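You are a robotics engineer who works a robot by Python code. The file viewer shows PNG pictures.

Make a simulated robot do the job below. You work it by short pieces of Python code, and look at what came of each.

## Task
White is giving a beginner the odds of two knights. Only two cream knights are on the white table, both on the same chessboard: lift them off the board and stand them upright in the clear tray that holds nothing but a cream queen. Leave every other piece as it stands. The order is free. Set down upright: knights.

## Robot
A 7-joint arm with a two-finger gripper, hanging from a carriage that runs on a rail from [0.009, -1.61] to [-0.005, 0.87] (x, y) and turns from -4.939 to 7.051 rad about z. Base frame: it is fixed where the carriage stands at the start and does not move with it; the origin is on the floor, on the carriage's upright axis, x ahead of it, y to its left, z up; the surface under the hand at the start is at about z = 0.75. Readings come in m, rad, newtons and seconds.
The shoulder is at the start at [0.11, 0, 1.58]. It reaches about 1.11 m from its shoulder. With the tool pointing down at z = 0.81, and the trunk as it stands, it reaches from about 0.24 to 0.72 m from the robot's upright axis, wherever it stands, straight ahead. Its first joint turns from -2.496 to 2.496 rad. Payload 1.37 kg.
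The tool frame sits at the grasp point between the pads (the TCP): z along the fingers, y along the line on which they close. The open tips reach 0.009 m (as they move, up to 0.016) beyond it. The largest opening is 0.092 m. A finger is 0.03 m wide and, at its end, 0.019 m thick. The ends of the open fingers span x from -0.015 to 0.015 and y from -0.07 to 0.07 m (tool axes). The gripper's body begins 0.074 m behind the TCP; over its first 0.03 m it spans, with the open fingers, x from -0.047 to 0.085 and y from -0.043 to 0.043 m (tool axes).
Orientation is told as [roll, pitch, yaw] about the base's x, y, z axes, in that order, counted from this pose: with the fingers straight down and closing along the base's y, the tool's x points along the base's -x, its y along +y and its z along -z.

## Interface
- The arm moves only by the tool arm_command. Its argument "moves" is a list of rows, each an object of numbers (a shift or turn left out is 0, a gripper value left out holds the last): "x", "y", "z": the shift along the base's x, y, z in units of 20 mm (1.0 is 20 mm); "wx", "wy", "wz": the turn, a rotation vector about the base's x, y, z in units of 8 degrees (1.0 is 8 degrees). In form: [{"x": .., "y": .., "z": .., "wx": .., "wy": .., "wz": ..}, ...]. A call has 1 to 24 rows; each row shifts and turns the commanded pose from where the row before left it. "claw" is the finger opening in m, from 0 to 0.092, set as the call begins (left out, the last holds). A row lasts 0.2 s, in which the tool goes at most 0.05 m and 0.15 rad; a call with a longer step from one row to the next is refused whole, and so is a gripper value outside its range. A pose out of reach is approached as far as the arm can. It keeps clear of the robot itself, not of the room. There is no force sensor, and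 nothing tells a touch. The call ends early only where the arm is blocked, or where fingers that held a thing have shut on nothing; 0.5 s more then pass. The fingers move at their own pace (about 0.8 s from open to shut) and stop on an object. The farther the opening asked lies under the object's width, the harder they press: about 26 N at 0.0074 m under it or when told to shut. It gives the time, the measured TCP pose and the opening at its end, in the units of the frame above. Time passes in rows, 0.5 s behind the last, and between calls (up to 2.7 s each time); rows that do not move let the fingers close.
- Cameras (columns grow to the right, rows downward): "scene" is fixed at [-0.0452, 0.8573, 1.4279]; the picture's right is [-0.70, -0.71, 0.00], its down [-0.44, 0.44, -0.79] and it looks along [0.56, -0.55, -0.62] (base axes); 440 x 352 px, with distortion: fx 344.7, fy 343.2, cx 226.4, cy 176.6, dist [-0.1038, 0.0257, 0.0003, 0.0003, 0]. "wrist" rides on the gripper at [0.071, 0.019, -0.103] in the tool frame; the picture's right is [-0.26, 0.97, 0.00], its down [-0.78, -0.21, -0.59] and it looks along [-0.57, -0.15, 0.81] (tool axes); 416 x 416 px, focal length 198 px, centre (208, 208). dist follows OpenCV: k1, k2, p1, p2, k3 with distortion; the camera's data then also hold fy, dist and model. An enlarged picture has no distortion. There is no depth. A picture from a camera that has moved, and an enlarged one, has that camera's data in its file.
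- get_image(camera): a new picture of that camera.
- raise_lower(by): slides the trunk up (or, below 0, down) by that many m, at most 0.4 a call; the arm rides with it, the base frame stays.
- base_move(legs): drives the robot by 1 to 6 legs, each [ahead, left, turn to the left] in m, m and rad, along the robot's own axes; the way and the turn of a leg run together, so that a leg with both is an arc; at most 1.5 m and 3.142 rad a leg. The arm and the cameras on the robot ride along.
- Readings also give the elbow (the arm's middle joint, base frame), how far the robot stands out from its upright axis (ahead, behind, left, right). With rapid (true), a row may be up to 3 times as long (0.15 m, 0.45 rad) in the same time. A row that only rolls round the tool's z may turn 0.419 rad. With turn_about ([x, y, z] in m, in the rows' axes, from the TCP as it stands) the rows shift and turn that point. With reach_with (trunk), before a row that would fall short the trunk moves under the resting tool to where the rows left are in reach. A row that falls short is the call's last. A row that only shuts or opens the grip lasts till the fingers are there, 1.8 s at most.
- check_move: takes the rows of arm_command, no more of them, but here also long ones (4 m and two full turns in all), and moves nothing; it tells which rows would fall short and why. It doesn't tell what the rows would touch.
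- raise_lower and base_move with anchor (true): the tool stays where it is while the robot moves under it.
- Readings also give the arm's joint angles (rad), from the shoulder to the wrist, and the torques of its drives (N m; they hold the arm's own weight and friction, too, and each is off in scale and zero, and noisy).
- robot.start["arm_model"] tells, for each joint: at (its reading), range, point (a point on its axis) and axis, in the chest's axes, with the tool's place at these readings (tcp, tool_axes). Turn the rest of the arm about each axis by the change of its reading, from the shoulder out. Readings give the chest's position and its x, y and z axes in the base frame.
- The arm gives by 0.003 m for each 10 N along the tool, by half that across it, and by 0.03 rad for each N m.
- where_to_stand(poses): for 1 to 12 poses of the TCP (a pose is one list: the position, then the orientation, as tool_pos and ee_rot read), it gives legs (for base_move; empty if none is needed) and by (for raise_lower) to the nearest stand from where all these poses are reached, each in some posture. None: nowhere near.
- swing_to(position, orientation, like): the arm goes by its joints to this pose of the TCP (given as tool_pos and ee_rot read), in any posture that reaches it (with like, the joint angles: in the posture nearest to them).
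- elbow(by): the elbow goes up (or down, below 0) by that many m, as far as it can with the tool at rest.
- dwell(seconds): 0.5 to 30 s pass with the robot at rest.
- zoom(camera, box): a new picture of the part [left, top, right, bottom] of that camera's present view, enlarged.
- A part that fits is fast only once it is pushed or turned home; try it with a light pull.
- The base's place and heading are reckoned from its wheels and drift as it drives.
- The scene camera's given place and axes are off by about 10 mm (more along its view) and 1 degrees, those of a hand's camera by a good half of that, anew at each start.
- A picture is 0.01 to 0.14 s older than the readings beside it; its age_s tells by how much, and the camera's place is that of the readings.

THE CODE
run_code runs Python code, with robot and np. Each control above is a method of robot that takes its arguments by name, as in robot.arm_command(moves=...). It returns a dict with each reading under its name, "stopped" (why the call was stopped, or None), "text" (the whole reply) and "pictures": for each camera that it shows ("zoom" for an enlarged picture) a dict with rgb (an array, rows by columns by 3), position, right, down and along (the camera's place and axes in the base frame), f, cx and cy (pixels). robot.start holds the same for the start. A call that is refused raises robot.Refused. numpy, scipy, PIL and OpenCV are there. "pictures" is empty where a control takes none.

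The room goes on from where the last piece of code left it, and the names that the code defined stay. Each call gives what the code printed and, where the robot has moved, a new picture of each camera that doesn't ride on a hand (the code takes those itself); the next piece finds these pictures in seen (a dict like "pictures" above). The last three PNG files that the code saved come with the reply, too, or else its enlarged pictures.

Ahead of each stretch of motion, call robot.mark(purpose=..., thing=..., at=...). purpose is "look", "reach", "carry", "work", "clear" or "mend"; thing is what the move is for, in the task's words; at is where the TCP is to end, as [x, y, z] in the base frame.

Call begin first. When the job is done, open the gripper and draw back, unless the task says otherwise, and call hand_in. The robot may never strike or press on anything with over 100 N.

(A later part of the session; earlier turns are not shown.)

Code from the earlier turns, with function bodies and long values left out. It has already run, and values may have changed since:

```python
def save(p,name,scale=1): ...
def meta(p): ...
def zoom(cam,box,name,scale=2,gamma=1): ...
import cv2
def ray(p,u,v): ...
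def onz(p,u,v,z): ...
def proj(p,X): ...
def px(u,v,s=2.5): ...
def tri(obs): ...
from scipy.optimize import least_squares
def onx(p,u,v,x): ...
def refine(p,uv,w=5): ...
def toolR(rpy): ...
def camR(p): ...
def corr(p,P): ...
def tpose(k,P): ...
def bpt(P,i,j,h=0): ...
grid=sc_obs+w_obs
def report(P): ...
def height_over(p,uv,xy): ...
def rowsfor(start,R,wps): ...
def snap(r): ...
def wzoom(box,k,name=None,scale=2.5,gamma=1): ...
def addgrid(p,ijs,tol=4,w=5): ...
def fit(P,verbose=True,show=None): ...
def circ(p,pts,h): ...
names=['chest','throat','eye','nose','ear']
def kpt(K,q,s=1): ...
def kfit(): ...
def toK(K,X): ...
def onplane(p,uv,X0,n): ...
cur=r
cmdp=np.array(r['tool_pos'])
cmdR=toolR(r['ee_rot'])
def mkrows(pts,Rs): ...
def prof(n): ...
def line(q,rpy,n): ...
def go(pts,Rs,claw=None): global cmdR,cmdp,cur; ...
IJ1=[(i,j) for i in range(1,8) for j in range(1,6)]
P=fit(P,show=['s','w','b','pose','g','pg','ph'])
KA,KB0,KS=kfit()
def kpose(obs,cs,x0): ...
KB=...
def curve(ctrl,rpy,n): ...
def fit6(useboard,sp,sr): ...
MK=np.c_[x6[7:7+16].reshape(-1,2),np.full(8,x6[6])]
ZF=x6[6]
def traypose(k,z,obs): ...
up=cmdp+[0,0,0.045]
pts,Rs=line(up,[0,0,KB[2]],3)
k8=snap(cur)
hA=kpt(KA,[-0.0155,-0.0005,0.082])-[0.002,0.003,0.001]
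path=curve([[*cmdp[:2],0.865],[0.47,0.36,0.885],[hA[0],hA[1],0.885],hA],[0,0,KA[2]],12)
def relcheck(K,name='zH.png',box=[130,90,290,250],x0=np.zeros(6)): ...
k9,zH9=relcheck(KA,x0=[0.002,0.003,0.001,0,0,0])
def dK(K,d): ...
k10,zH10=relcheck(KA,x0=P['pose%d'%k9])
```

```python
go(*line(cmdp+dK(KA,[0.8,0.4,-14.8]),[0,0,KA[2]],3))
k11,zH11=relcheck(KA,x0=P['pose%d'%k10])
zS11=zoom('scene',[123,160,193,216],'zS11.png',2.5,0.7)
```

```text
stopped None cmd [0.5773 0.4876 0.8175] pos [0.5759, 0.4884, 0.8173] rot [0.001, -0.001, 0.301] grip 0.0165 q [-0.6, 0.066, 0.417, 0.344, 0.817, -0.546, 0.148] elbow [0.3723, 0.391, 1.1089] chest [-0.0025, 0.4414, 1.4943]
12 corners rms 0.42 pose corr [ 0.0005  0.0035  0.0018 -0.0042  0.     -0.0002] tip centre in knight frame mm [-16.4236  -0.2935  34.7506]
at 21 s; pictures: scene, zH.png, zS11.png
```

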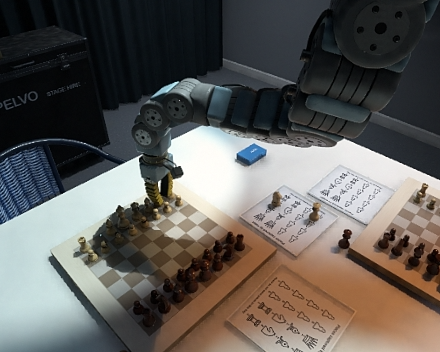

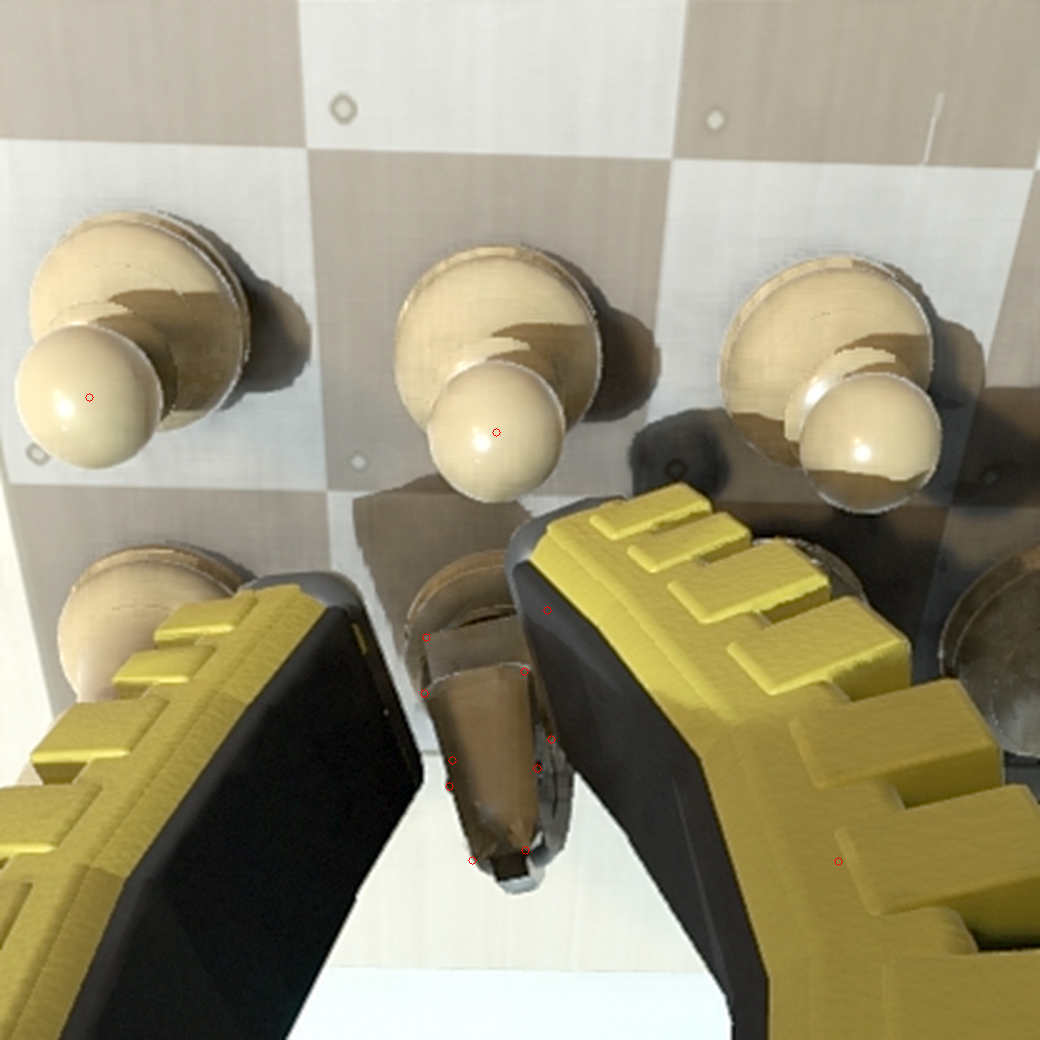

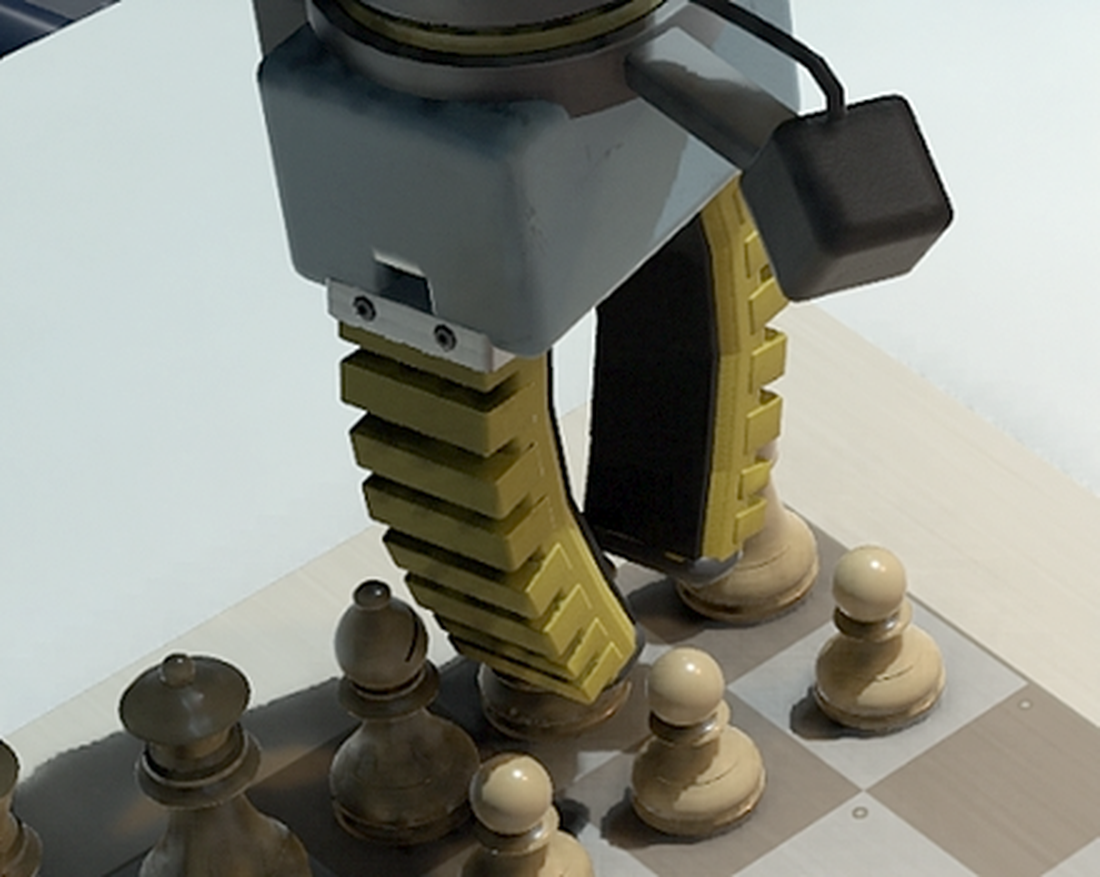

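```python
go([cmdp]*2,[cmdR]*2,claw=0.005)
k12,zH12=relcheck(KA,x0=P['pose%d'%k11])
zS12=zoom('scene',[123,160,193,216],'zS12.png',2.5,0.7)
t,R=tpose(k12,P); offA=kpt(KA,[0,0,0])-t; print(offA)
tgt=np.array([0.3255,0.2395,ZF])-offA-np.array([0.0038,0.0075,0.0016]); print(tgt)
path=curve([[*cmdp[:2],0.865],[*cmdp[:2],0.892],[0.545,0.458,0.893],[0.43,0.36,0.89],[tgt[0]+0.02,tgt[1]+0.035,0.88],[tgt[0],tgt[1],0.86],[tgt[0],tgt[1],0.82]],[0,0,KA[2]],16)
print(np.array(path[0])); print(robot.check_move(moves=mkrows(*path))['text'])
```

```text
stopped None cmd [0.5773 0.4876 0.8175] pos [0.5758, 0.4879, 0.8188] rot [0.001, -0.003, 0.301] grip 0.0064 q [-0.599, 0.066, 0.419, 0.344, 0.817, -0.546, 0.152] elbow [0.3723, 0.391, 1.1089] chest [-0.0023, 0.4414, 1.4944]
13 corners rms 0.49 pose corr [ 0.0013  0.0038  0.0014 -0.005  -0.0003 -0.0005] tip centre in knight frame mm [-15.7276  -0.7008  35.8432]
[ 0.0149  0.0053 -0.0498]
[0.3068 0.2267 0.7991]
[[0.5773 0.4876 0.8279]
 [0.5773 0.4876 0.8488]
 [0.5772 0.4875 0.8801]
 [0.5546 0.4669 0.8926]
 [0.5271 0.4429 0.8924]
 [0.4994 0.4191 0.8918]
 [0.4716 0.3954 0.891 ]
 [0.4442 0.3713 0.8898]
 [0.4171 0.3469 0.8882]
 [0.3904 0.3222 0.8861]
 [0.3641 0.297  0.8834]
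 [0.3387 0.2712 0.8791]
 [0.3167 0.2439 0.8698]
 [0.3084 0.2294 0.8468]
 [0.307  0.2269 0.8283]
 [0.3068 0.2267 0.82  ]]
every row is in reach
at 21 s; pictures: scene, zH.png, zS12.png
```

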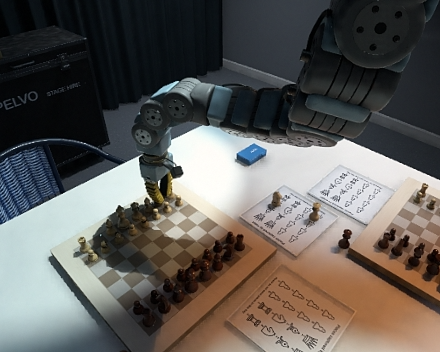

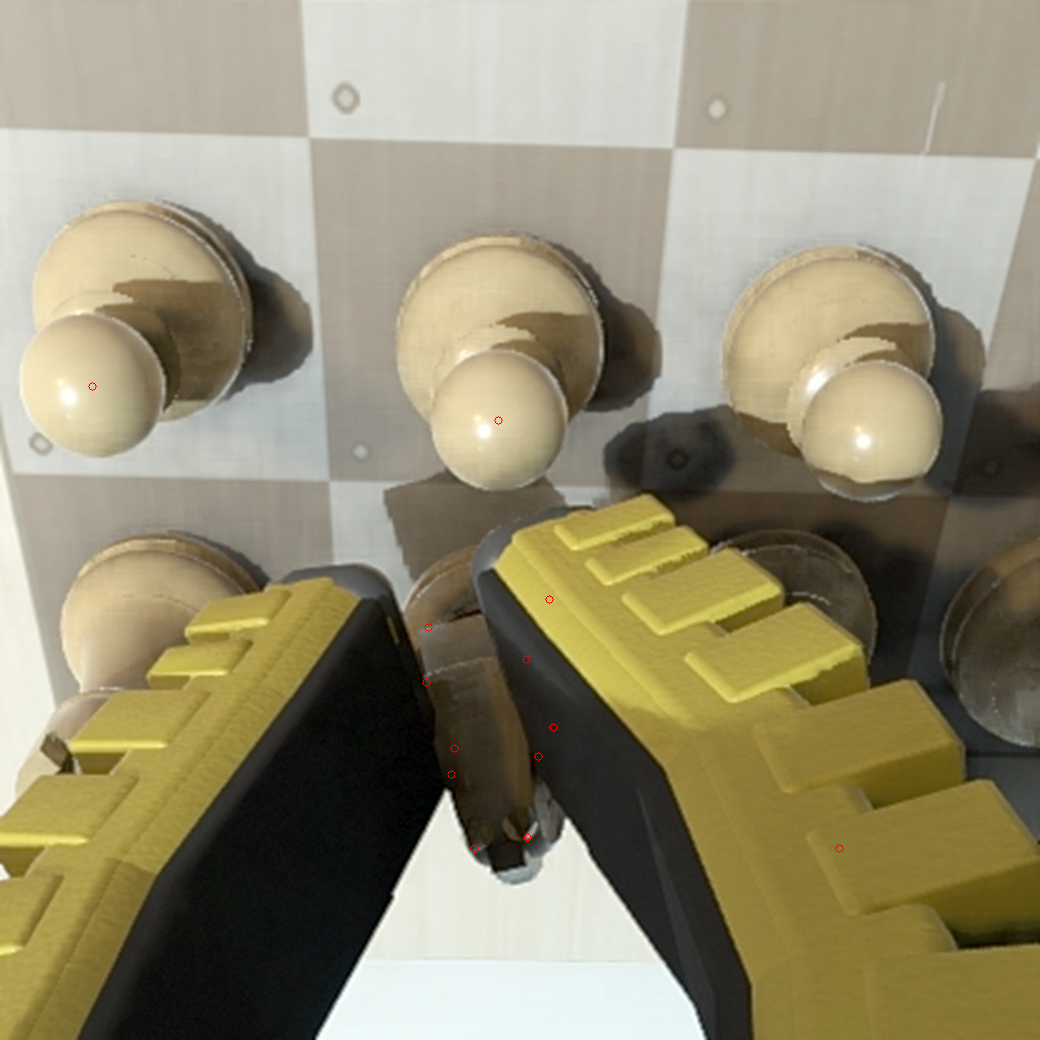

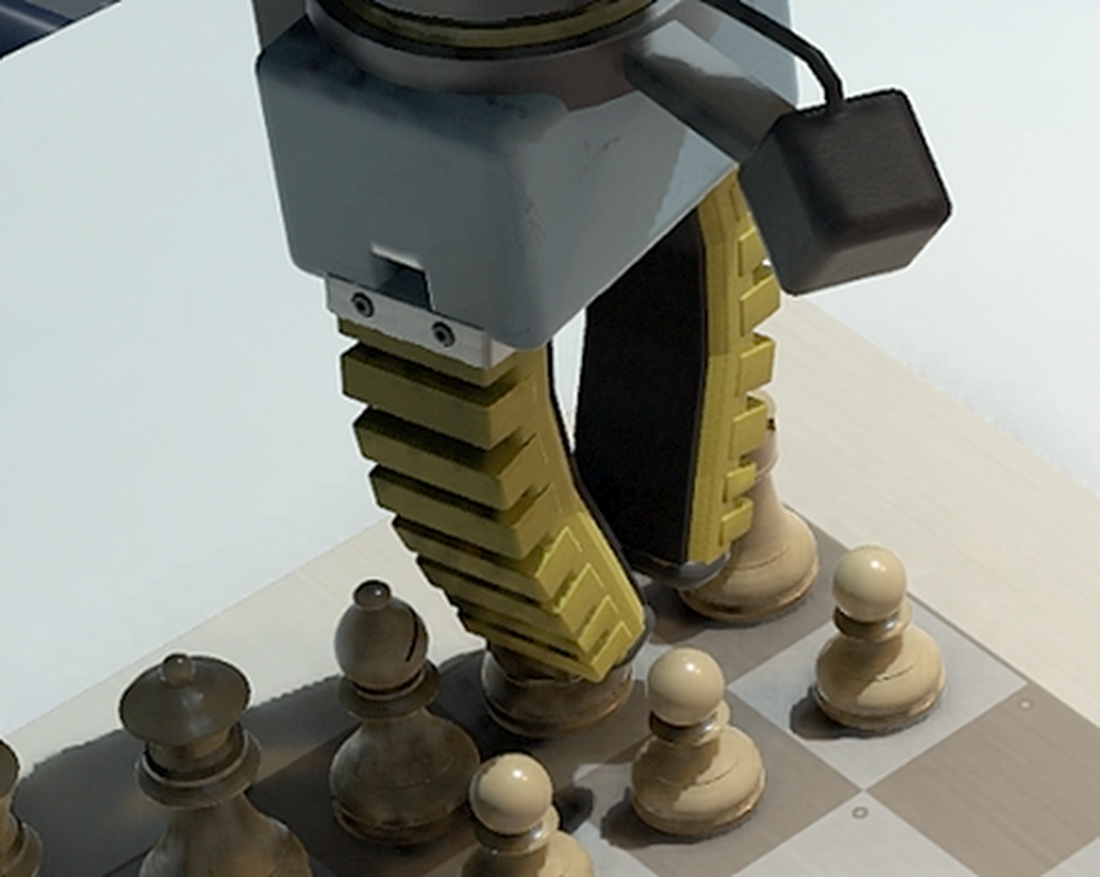

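```python
go([cmdp],[cmdR],claw=0.001)
k13,zH13=relcheck(KA,x0=P['pose%d'%k12])
zS13=zoom('scene',[123,160,193,216],'zS13.png',2.5,0.7)
zT13=wzoom([175,165,245,235],k13,'zT13.png',2.5,0.55)
```

```text
stopped None cmd [0.5773 0.4876 0.8175] pos [0.5759, 0.4877, 0.8186] rot [0.001, -0.003, 0.301] grip 0.0064 q [-0.599, 0.066, 0.419, 0.344, 0.817, -0.546, 0.15] elbow [0.3723, 0.391, 1.1089] chest [-0.0023, 0.4414, 1.4944]
13 corners rms 0.47 pose corr [ 0.0012  0.0038  0.0013 -0.0047  0.0001 -0.0007] tip centre in knight frame mm [-15.7584  -0.88    35.6176]
at 22 s; pictures: scene, zH.png, zS13.png, zT13.png
```

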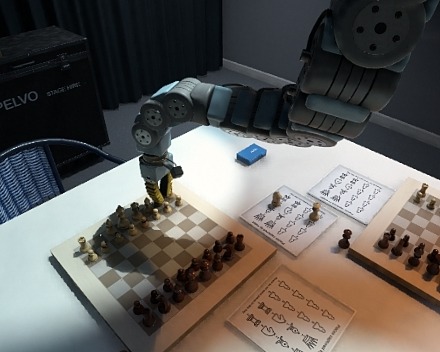

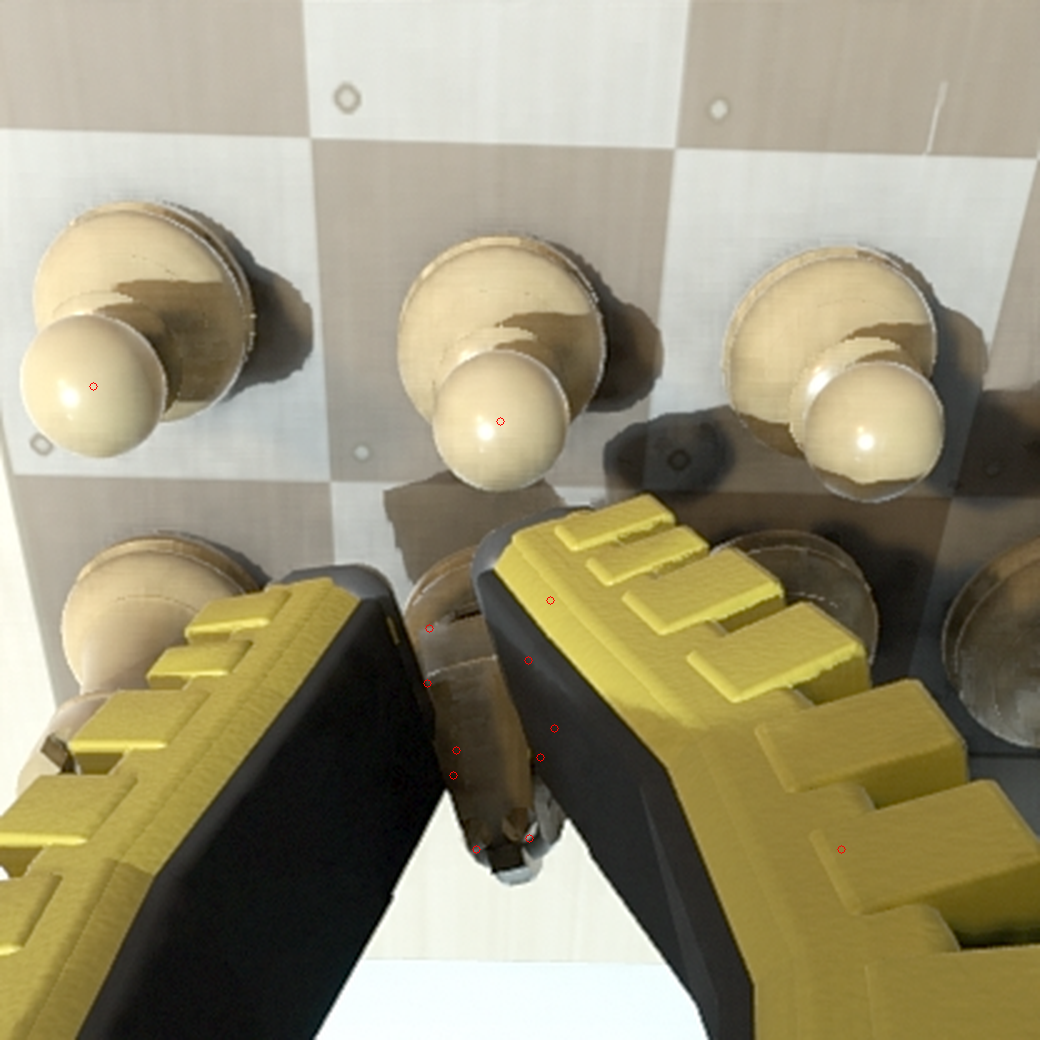

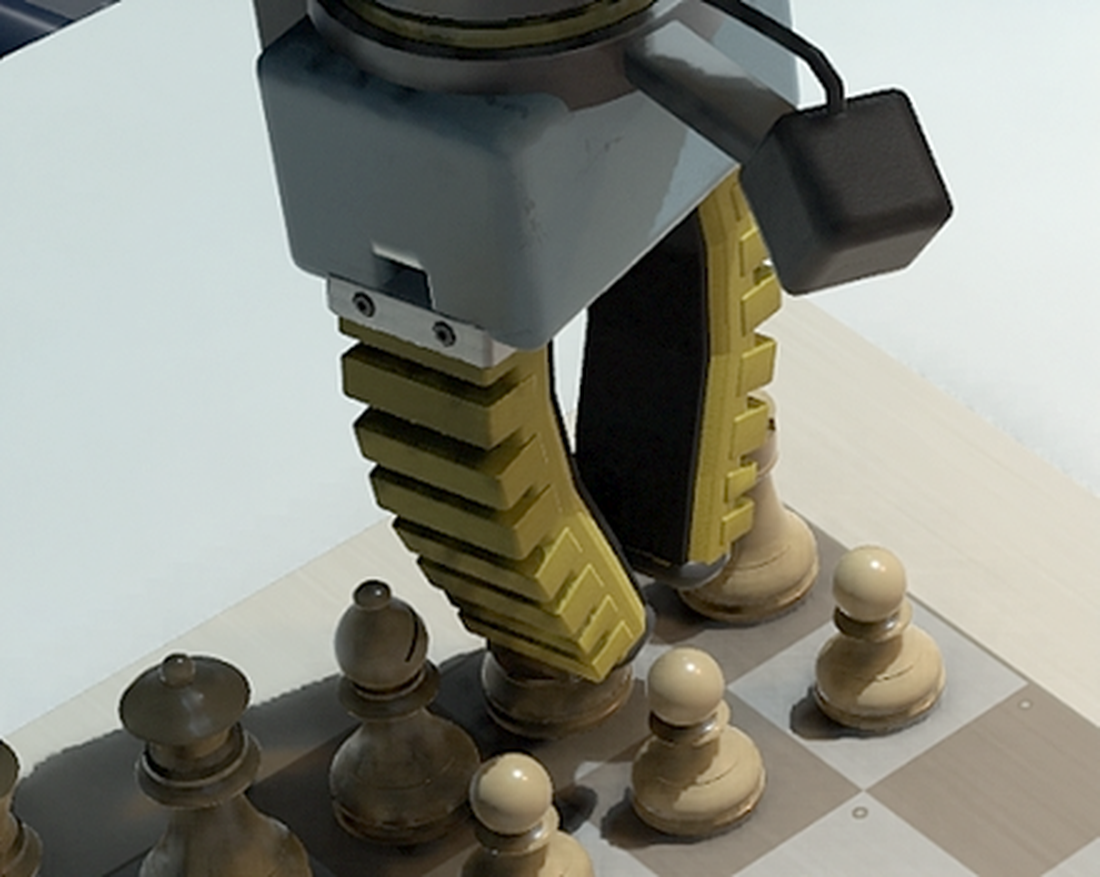

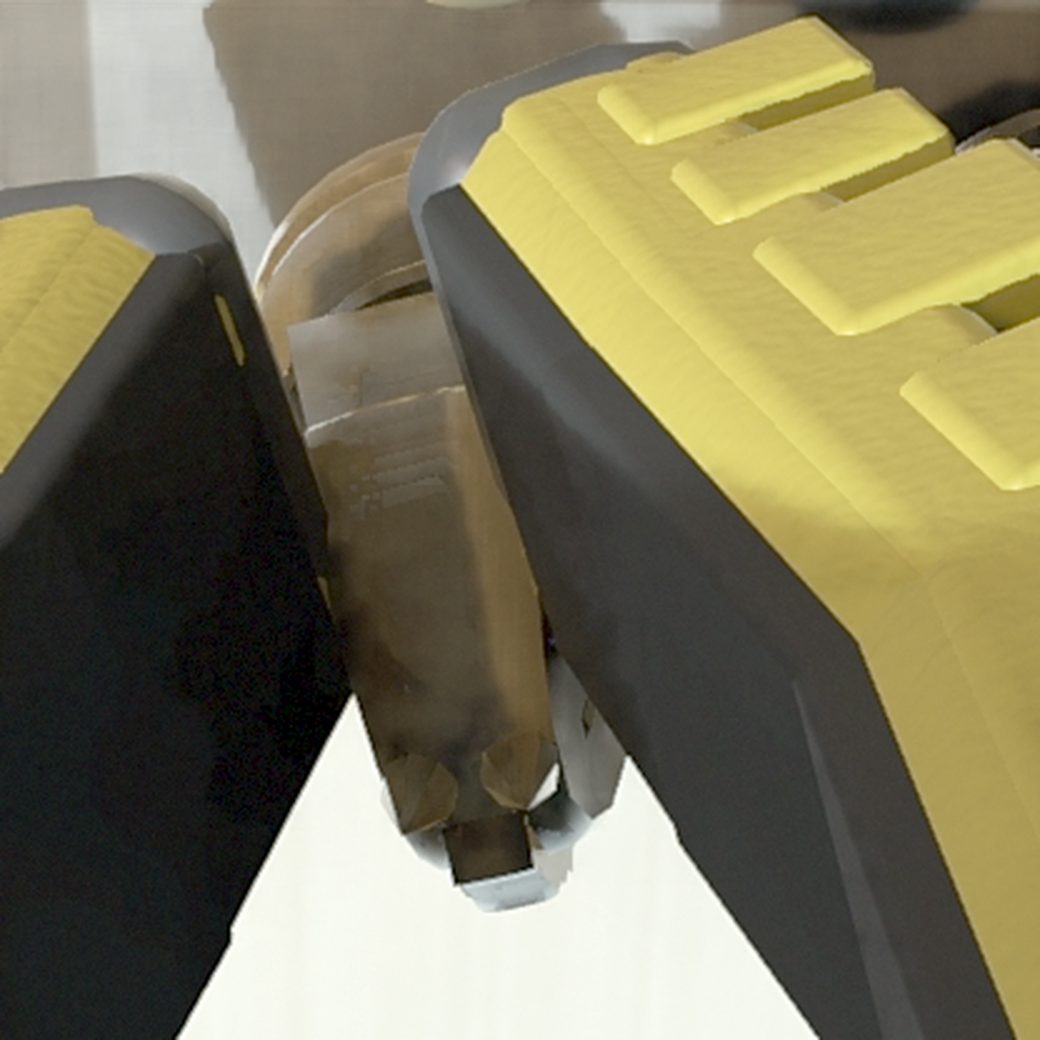

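```python
robot.mark(purpose='carry',thing='cream knight (queen side) to the tray with the cream queen',at=tgt.tolist())
go(*line(cmdp+[0,0,0.04],[0,0,KA[2]],4))
k14=snap(cur); P['pose%d'%k14]=P['pose%d'%k13].copy()
zT14=wzoom([175,165,245,235],k14,'zT14.png',2.5,0.55)
zS14=zoom('scene',[123,160,193,216],'zS14.png',2.5,0.7)
```

```text
stopped None cmd [0.5773 0.4876 0.8575] pos [0.578, 0.4865, 0.8568] rot [0.001, -0.003, 0.301] grip 0.0056 q [-0.522, 0.072, 0.431, 0.386, 0.857, -0.588, 0.194] elbow [0.3784, 0.3781, 1.1282] chest [-0.0023, 0.4415, 1.4943]
at 23 s; pictures: scene, zT14.png, zS14.png
```

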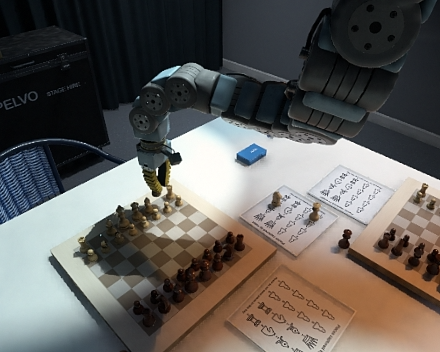

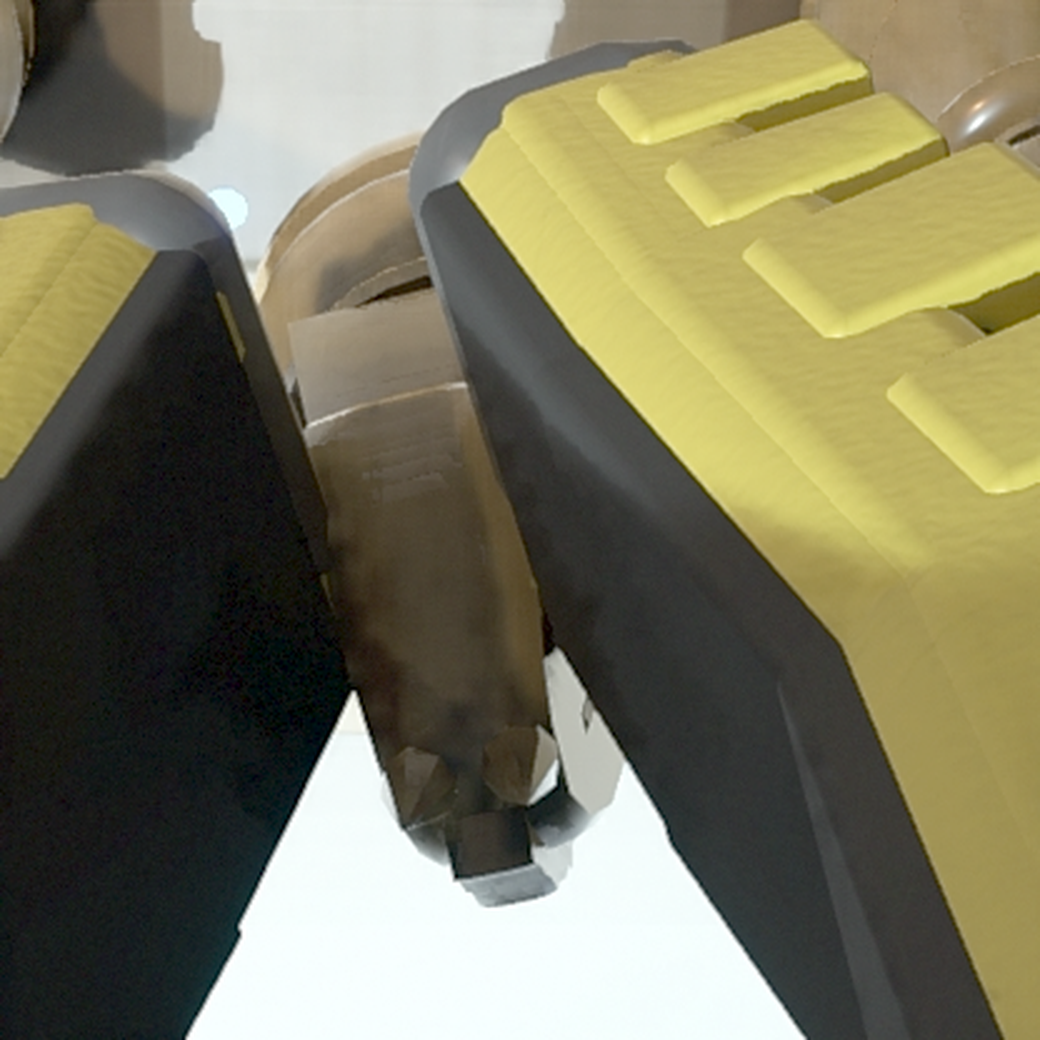

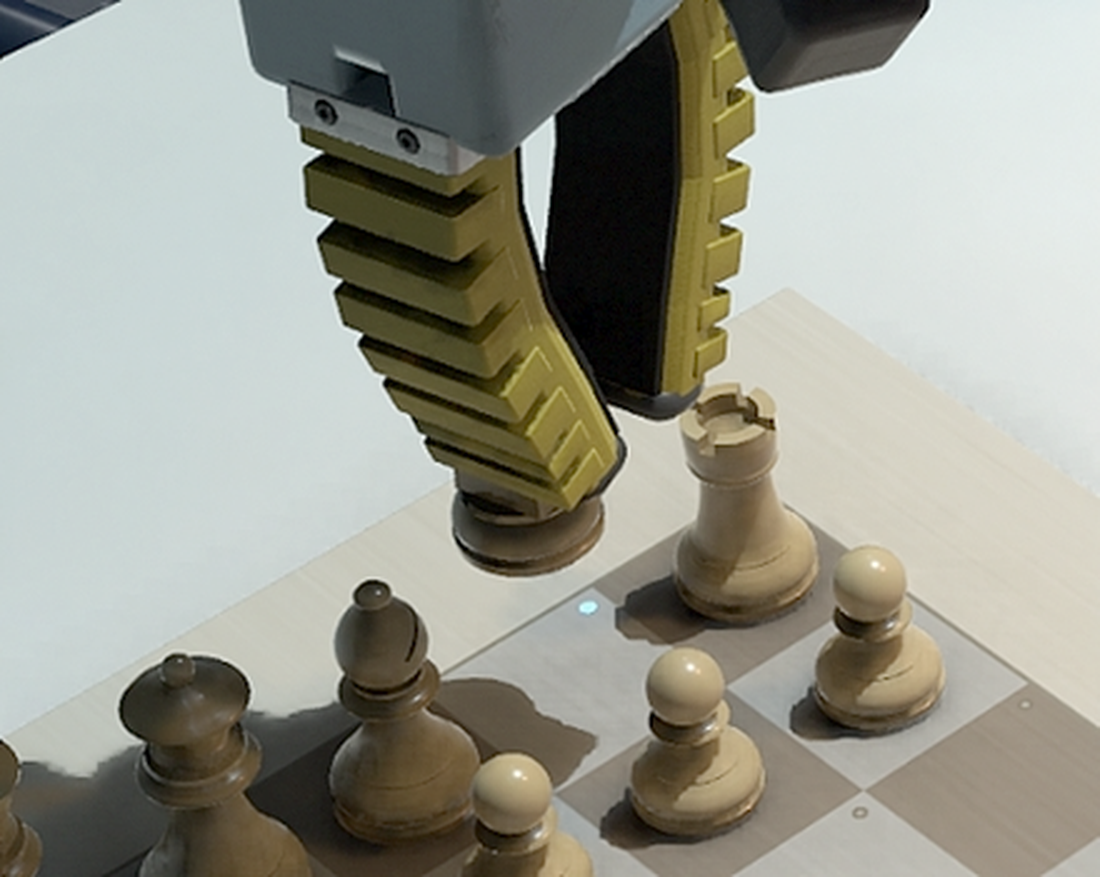

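```python
path=curve([[*cmdp[:2],0.889],[0.545,0.458,0.891],[0.43,0.36,0.888],[tgt[0]+0.02,tgt[1]+0.035,0.878],[tgt[0],tgt[1],0.858],[tgt[0],tgt[1],0.815]],[0,0,KA[2]],15)
print(np.array(path[0])[:4]); c=robot.check_move(moves=mkrows(*path))['text']; print(c)
assert 'every row' in c
go(*path)
k15=snap(cur); P['pose%d'%k15]=P['pose6'].copy()
zT15=wzoom([175,165,245,235],k15,'zT15.png',2.5,0.55)
zH15=wzoom([130,90,290,250],k15,'zH15.png',2.5,0.7)
zS15=zoom('scene',[250,176,330,240],'zS15.png',2.5,0.6)
```

```text
[[0.5768 0.4871 0.8678]
 [0.5703 0.4812 0.8858]
 [0.5481 0.4611 0.8904]
 [0.5209 0.4376 0.8902]]
every row is in reach
stopped None cmd [0.3068 0.2267 0.815 ] pos [0.3046, 0.228, 0.8142] rot [0.002, 0.0, 0.302] grip 0.0056 q [0.59, -0.087, 0.503, 0.532, 0.956, -0.541, -0.431] elbow [0.0856, 0.255, 1.1128] chest [-0.0023, 0.4414, 1.4939]
at 26 s; pictures: scene, zT15.png, zH15.png, zS15.png
```

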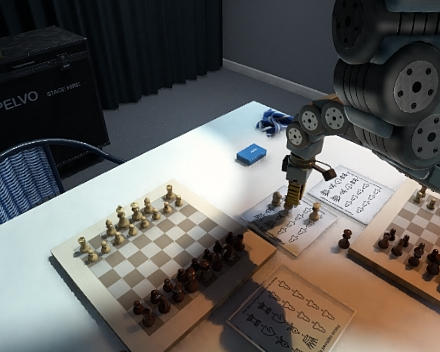

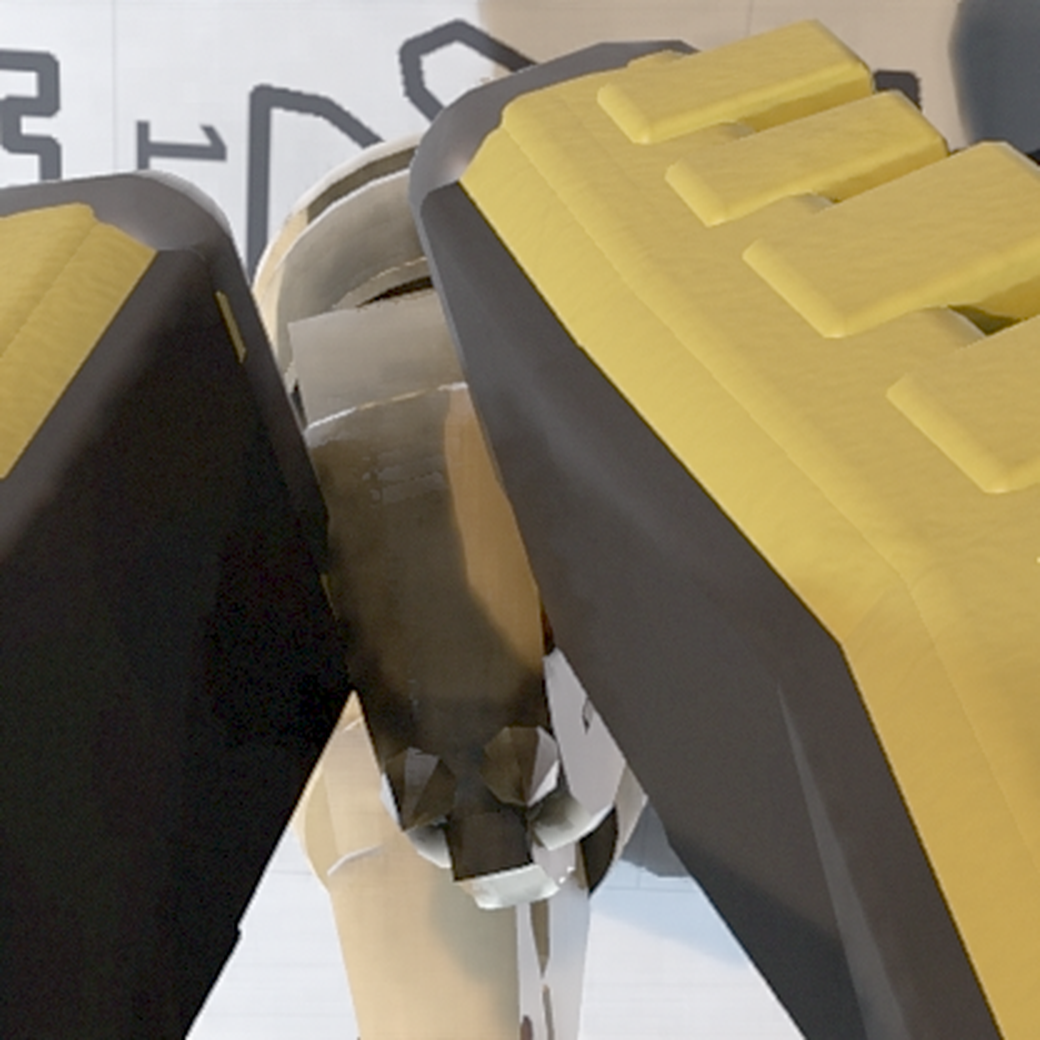

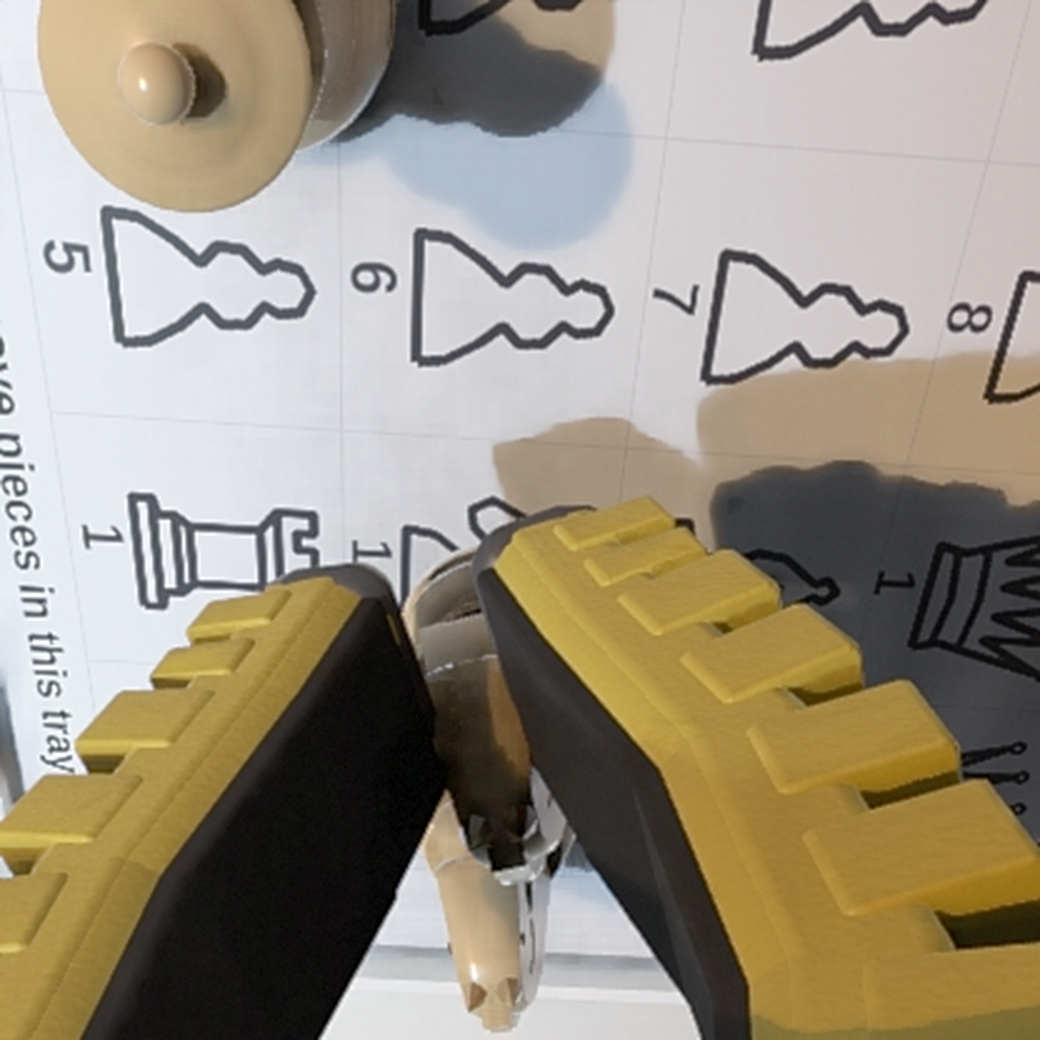

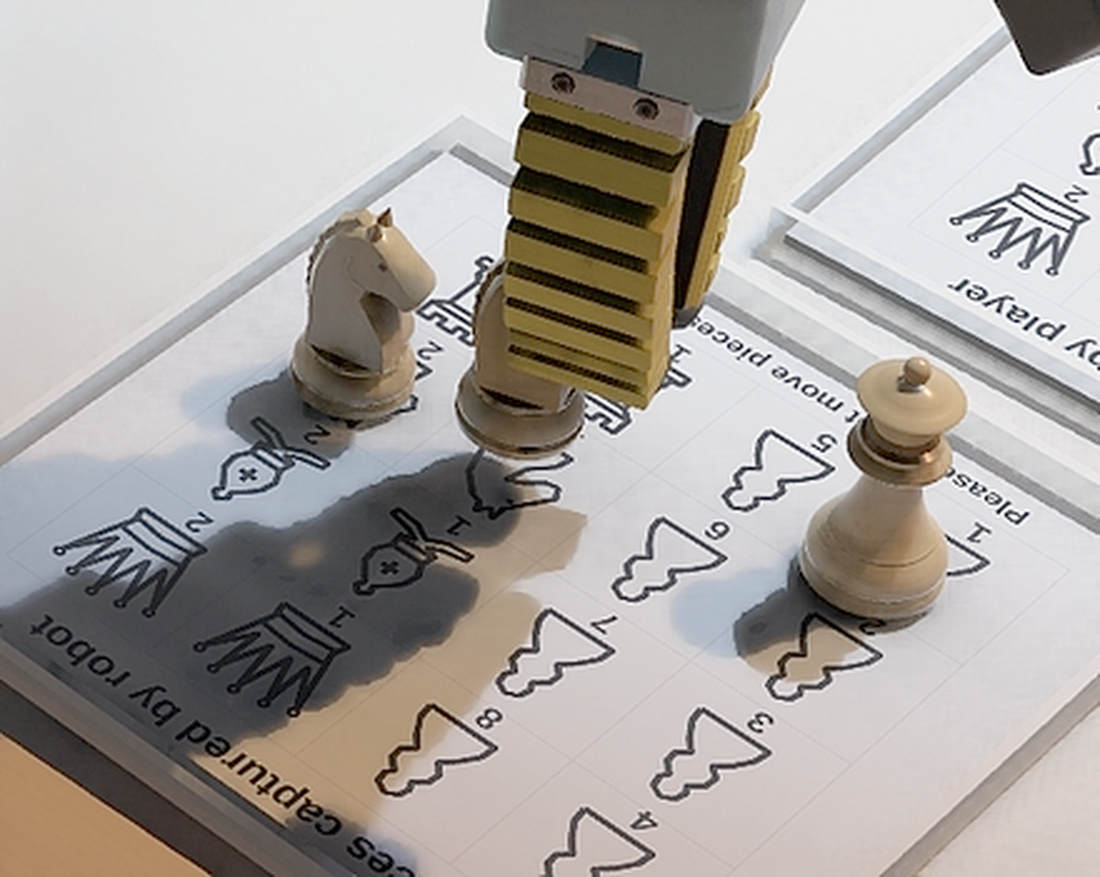

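```python
new=[((106,210),(832,469)),((122,343),(769,431)),((420,232),(724,559)),((417,362),(662,518)),((728,254),(613,652)),((706,380),(549,610)),((989,399),(432,705)),((758,55),(703,709)),((408,529),(570,456))]
MK=np.r_[MK[:8],[onz(corr(zS15,P),*px(*b),ZF) for a,b in new]]
traypose(k15,zH15,[(8+i,a) for i,(a,b) in enumerate(new)])
t,R=tpose(k15,P); gap=t[2]-ZF-0.0498; print('gap',gap)
assert 0.011<gap<0.02
go(*line(cmdp+[0,0,-gap-0.0012],[0,0,KA[2]],4))
k16=snap(cur); P['pose%d'%k16]=P['pose%d'%k15].copy()
zT16=wzoom([175,165,245,235],k16,'zT16.png',2.5,0.55)
zH16=wzoom([130,90,290,250],k16,'zH16.png',2.5,0.7)
zS16=zoom('scene',[250,176,330,240],'zS16.png',2.5,0.6)
```

```text
[ 0.0068  0.007   0.0031 -0.0017 -0.0021  0.0003] rms 0.71 [0.3114 0.235  0.8173] above floor 0.06652774254047877
gap 0.016727742540478777
stopped None cmd [0.3068 0.2267 0.7971] pos [0.3079, 0.2272, 0.7991] rot [-0.001, -0.003, 0.301] grip 0.0068 q [0.529, -0.093, 0.489, 0.513, 0.925, -0.524, -0.44] elbow [0.0871, 0.2582, 1.106] chest [-0.0023, 0.4413, 1.494]
at 27 s; pictures: scene, zT16.png, zH16.png, zS16.png
```

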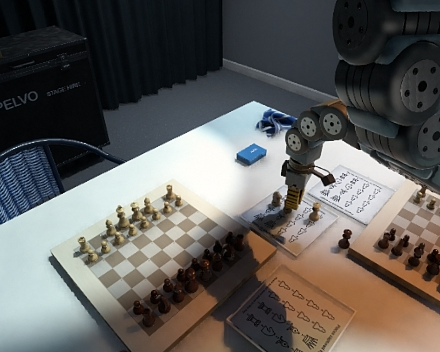

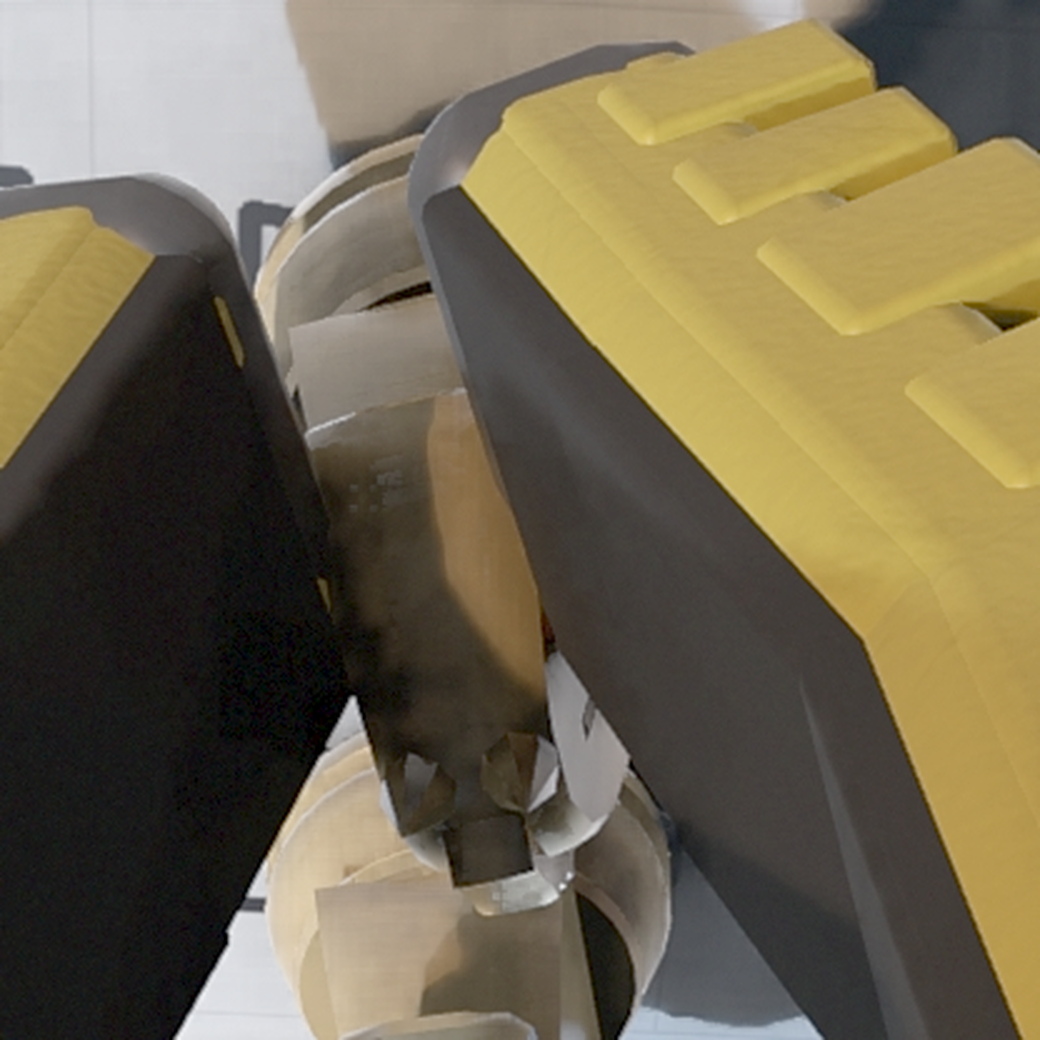

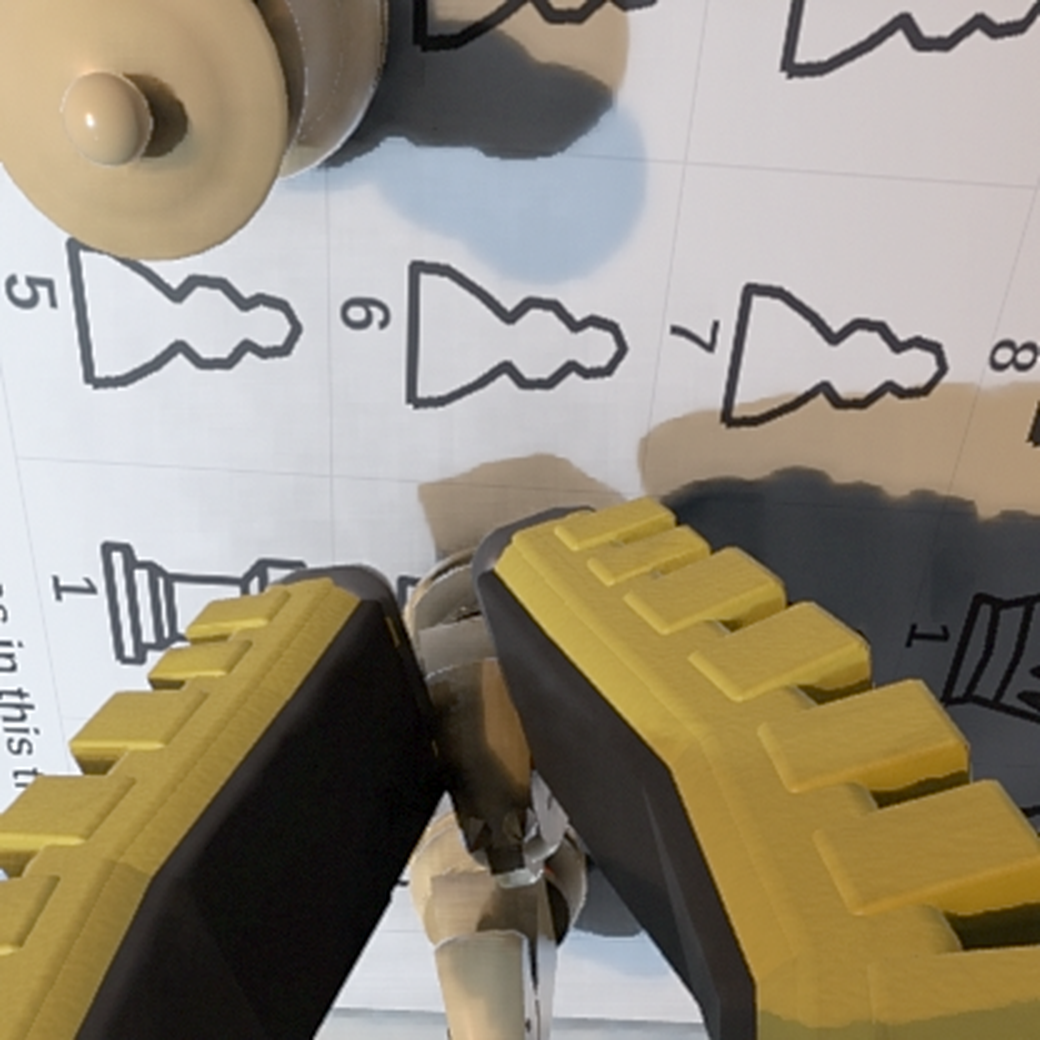

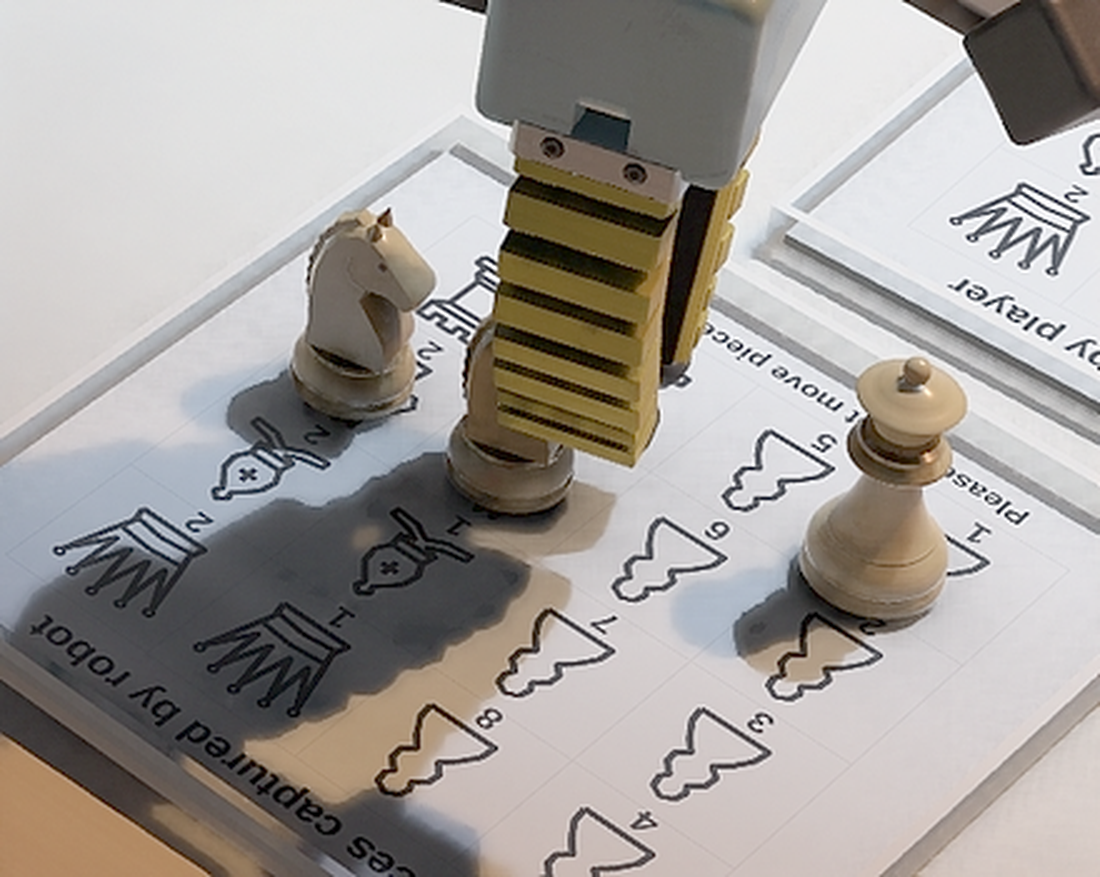

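```python
end=np.array([0.345,0.195,0.915])
pts,Rs=curve([[*cmdp[:2],0.84],[*cmdp[:2],0.87],end],[0,0,KA[2]],7)
path=([cmdp]*3+pts,[cmdR]*3+Rs)
c=robot.check_move(moves=mkrows(*path))['text']; print(c, np.array(pts))
assert 'every row' in c
robot.mark(purpose='clear',thing='cream knight (queen side)',at=end.tolist())
go(*path,claw=0.07)
zE1=zoom('scene',[235,175,345,263],'zE1.png',2.5,0.7)
zE2=zoom('scene',[70,180,260,335],'zE2.png',2.5,0.6)
zE3=zoom('scene',[300,150,440,290],'zE3.png',2.5)
```

```text
every row is in reach [[0.3068 0.2267 0.8063]
 [0.3068 0.2267 0.8246]
 [0.3068 0.2267 0.8522]
 [0.318  0.2174 0.88  ]
 [0.3316 0.2061 0.8986]
 [0.3408 0.1985 0.91  ]
 [0.345  0.195  0.915 ]]
stopped None cmd [0.345 0.195 0.915] pos [0.3428, 0.1962, 0.9145] rot [0.001, -0.003, 0.301] grip 0.07 q [0.768, -0.003, 0.532, 0.583, 1.182, -0.634, -0.382] elbow [0.115, 0.2164, 1.1638] chest [-0.0024, 0.4415, 1.494]
at 30 s; pictures: scene, zE1.png, zE2.png, zE3.png
```

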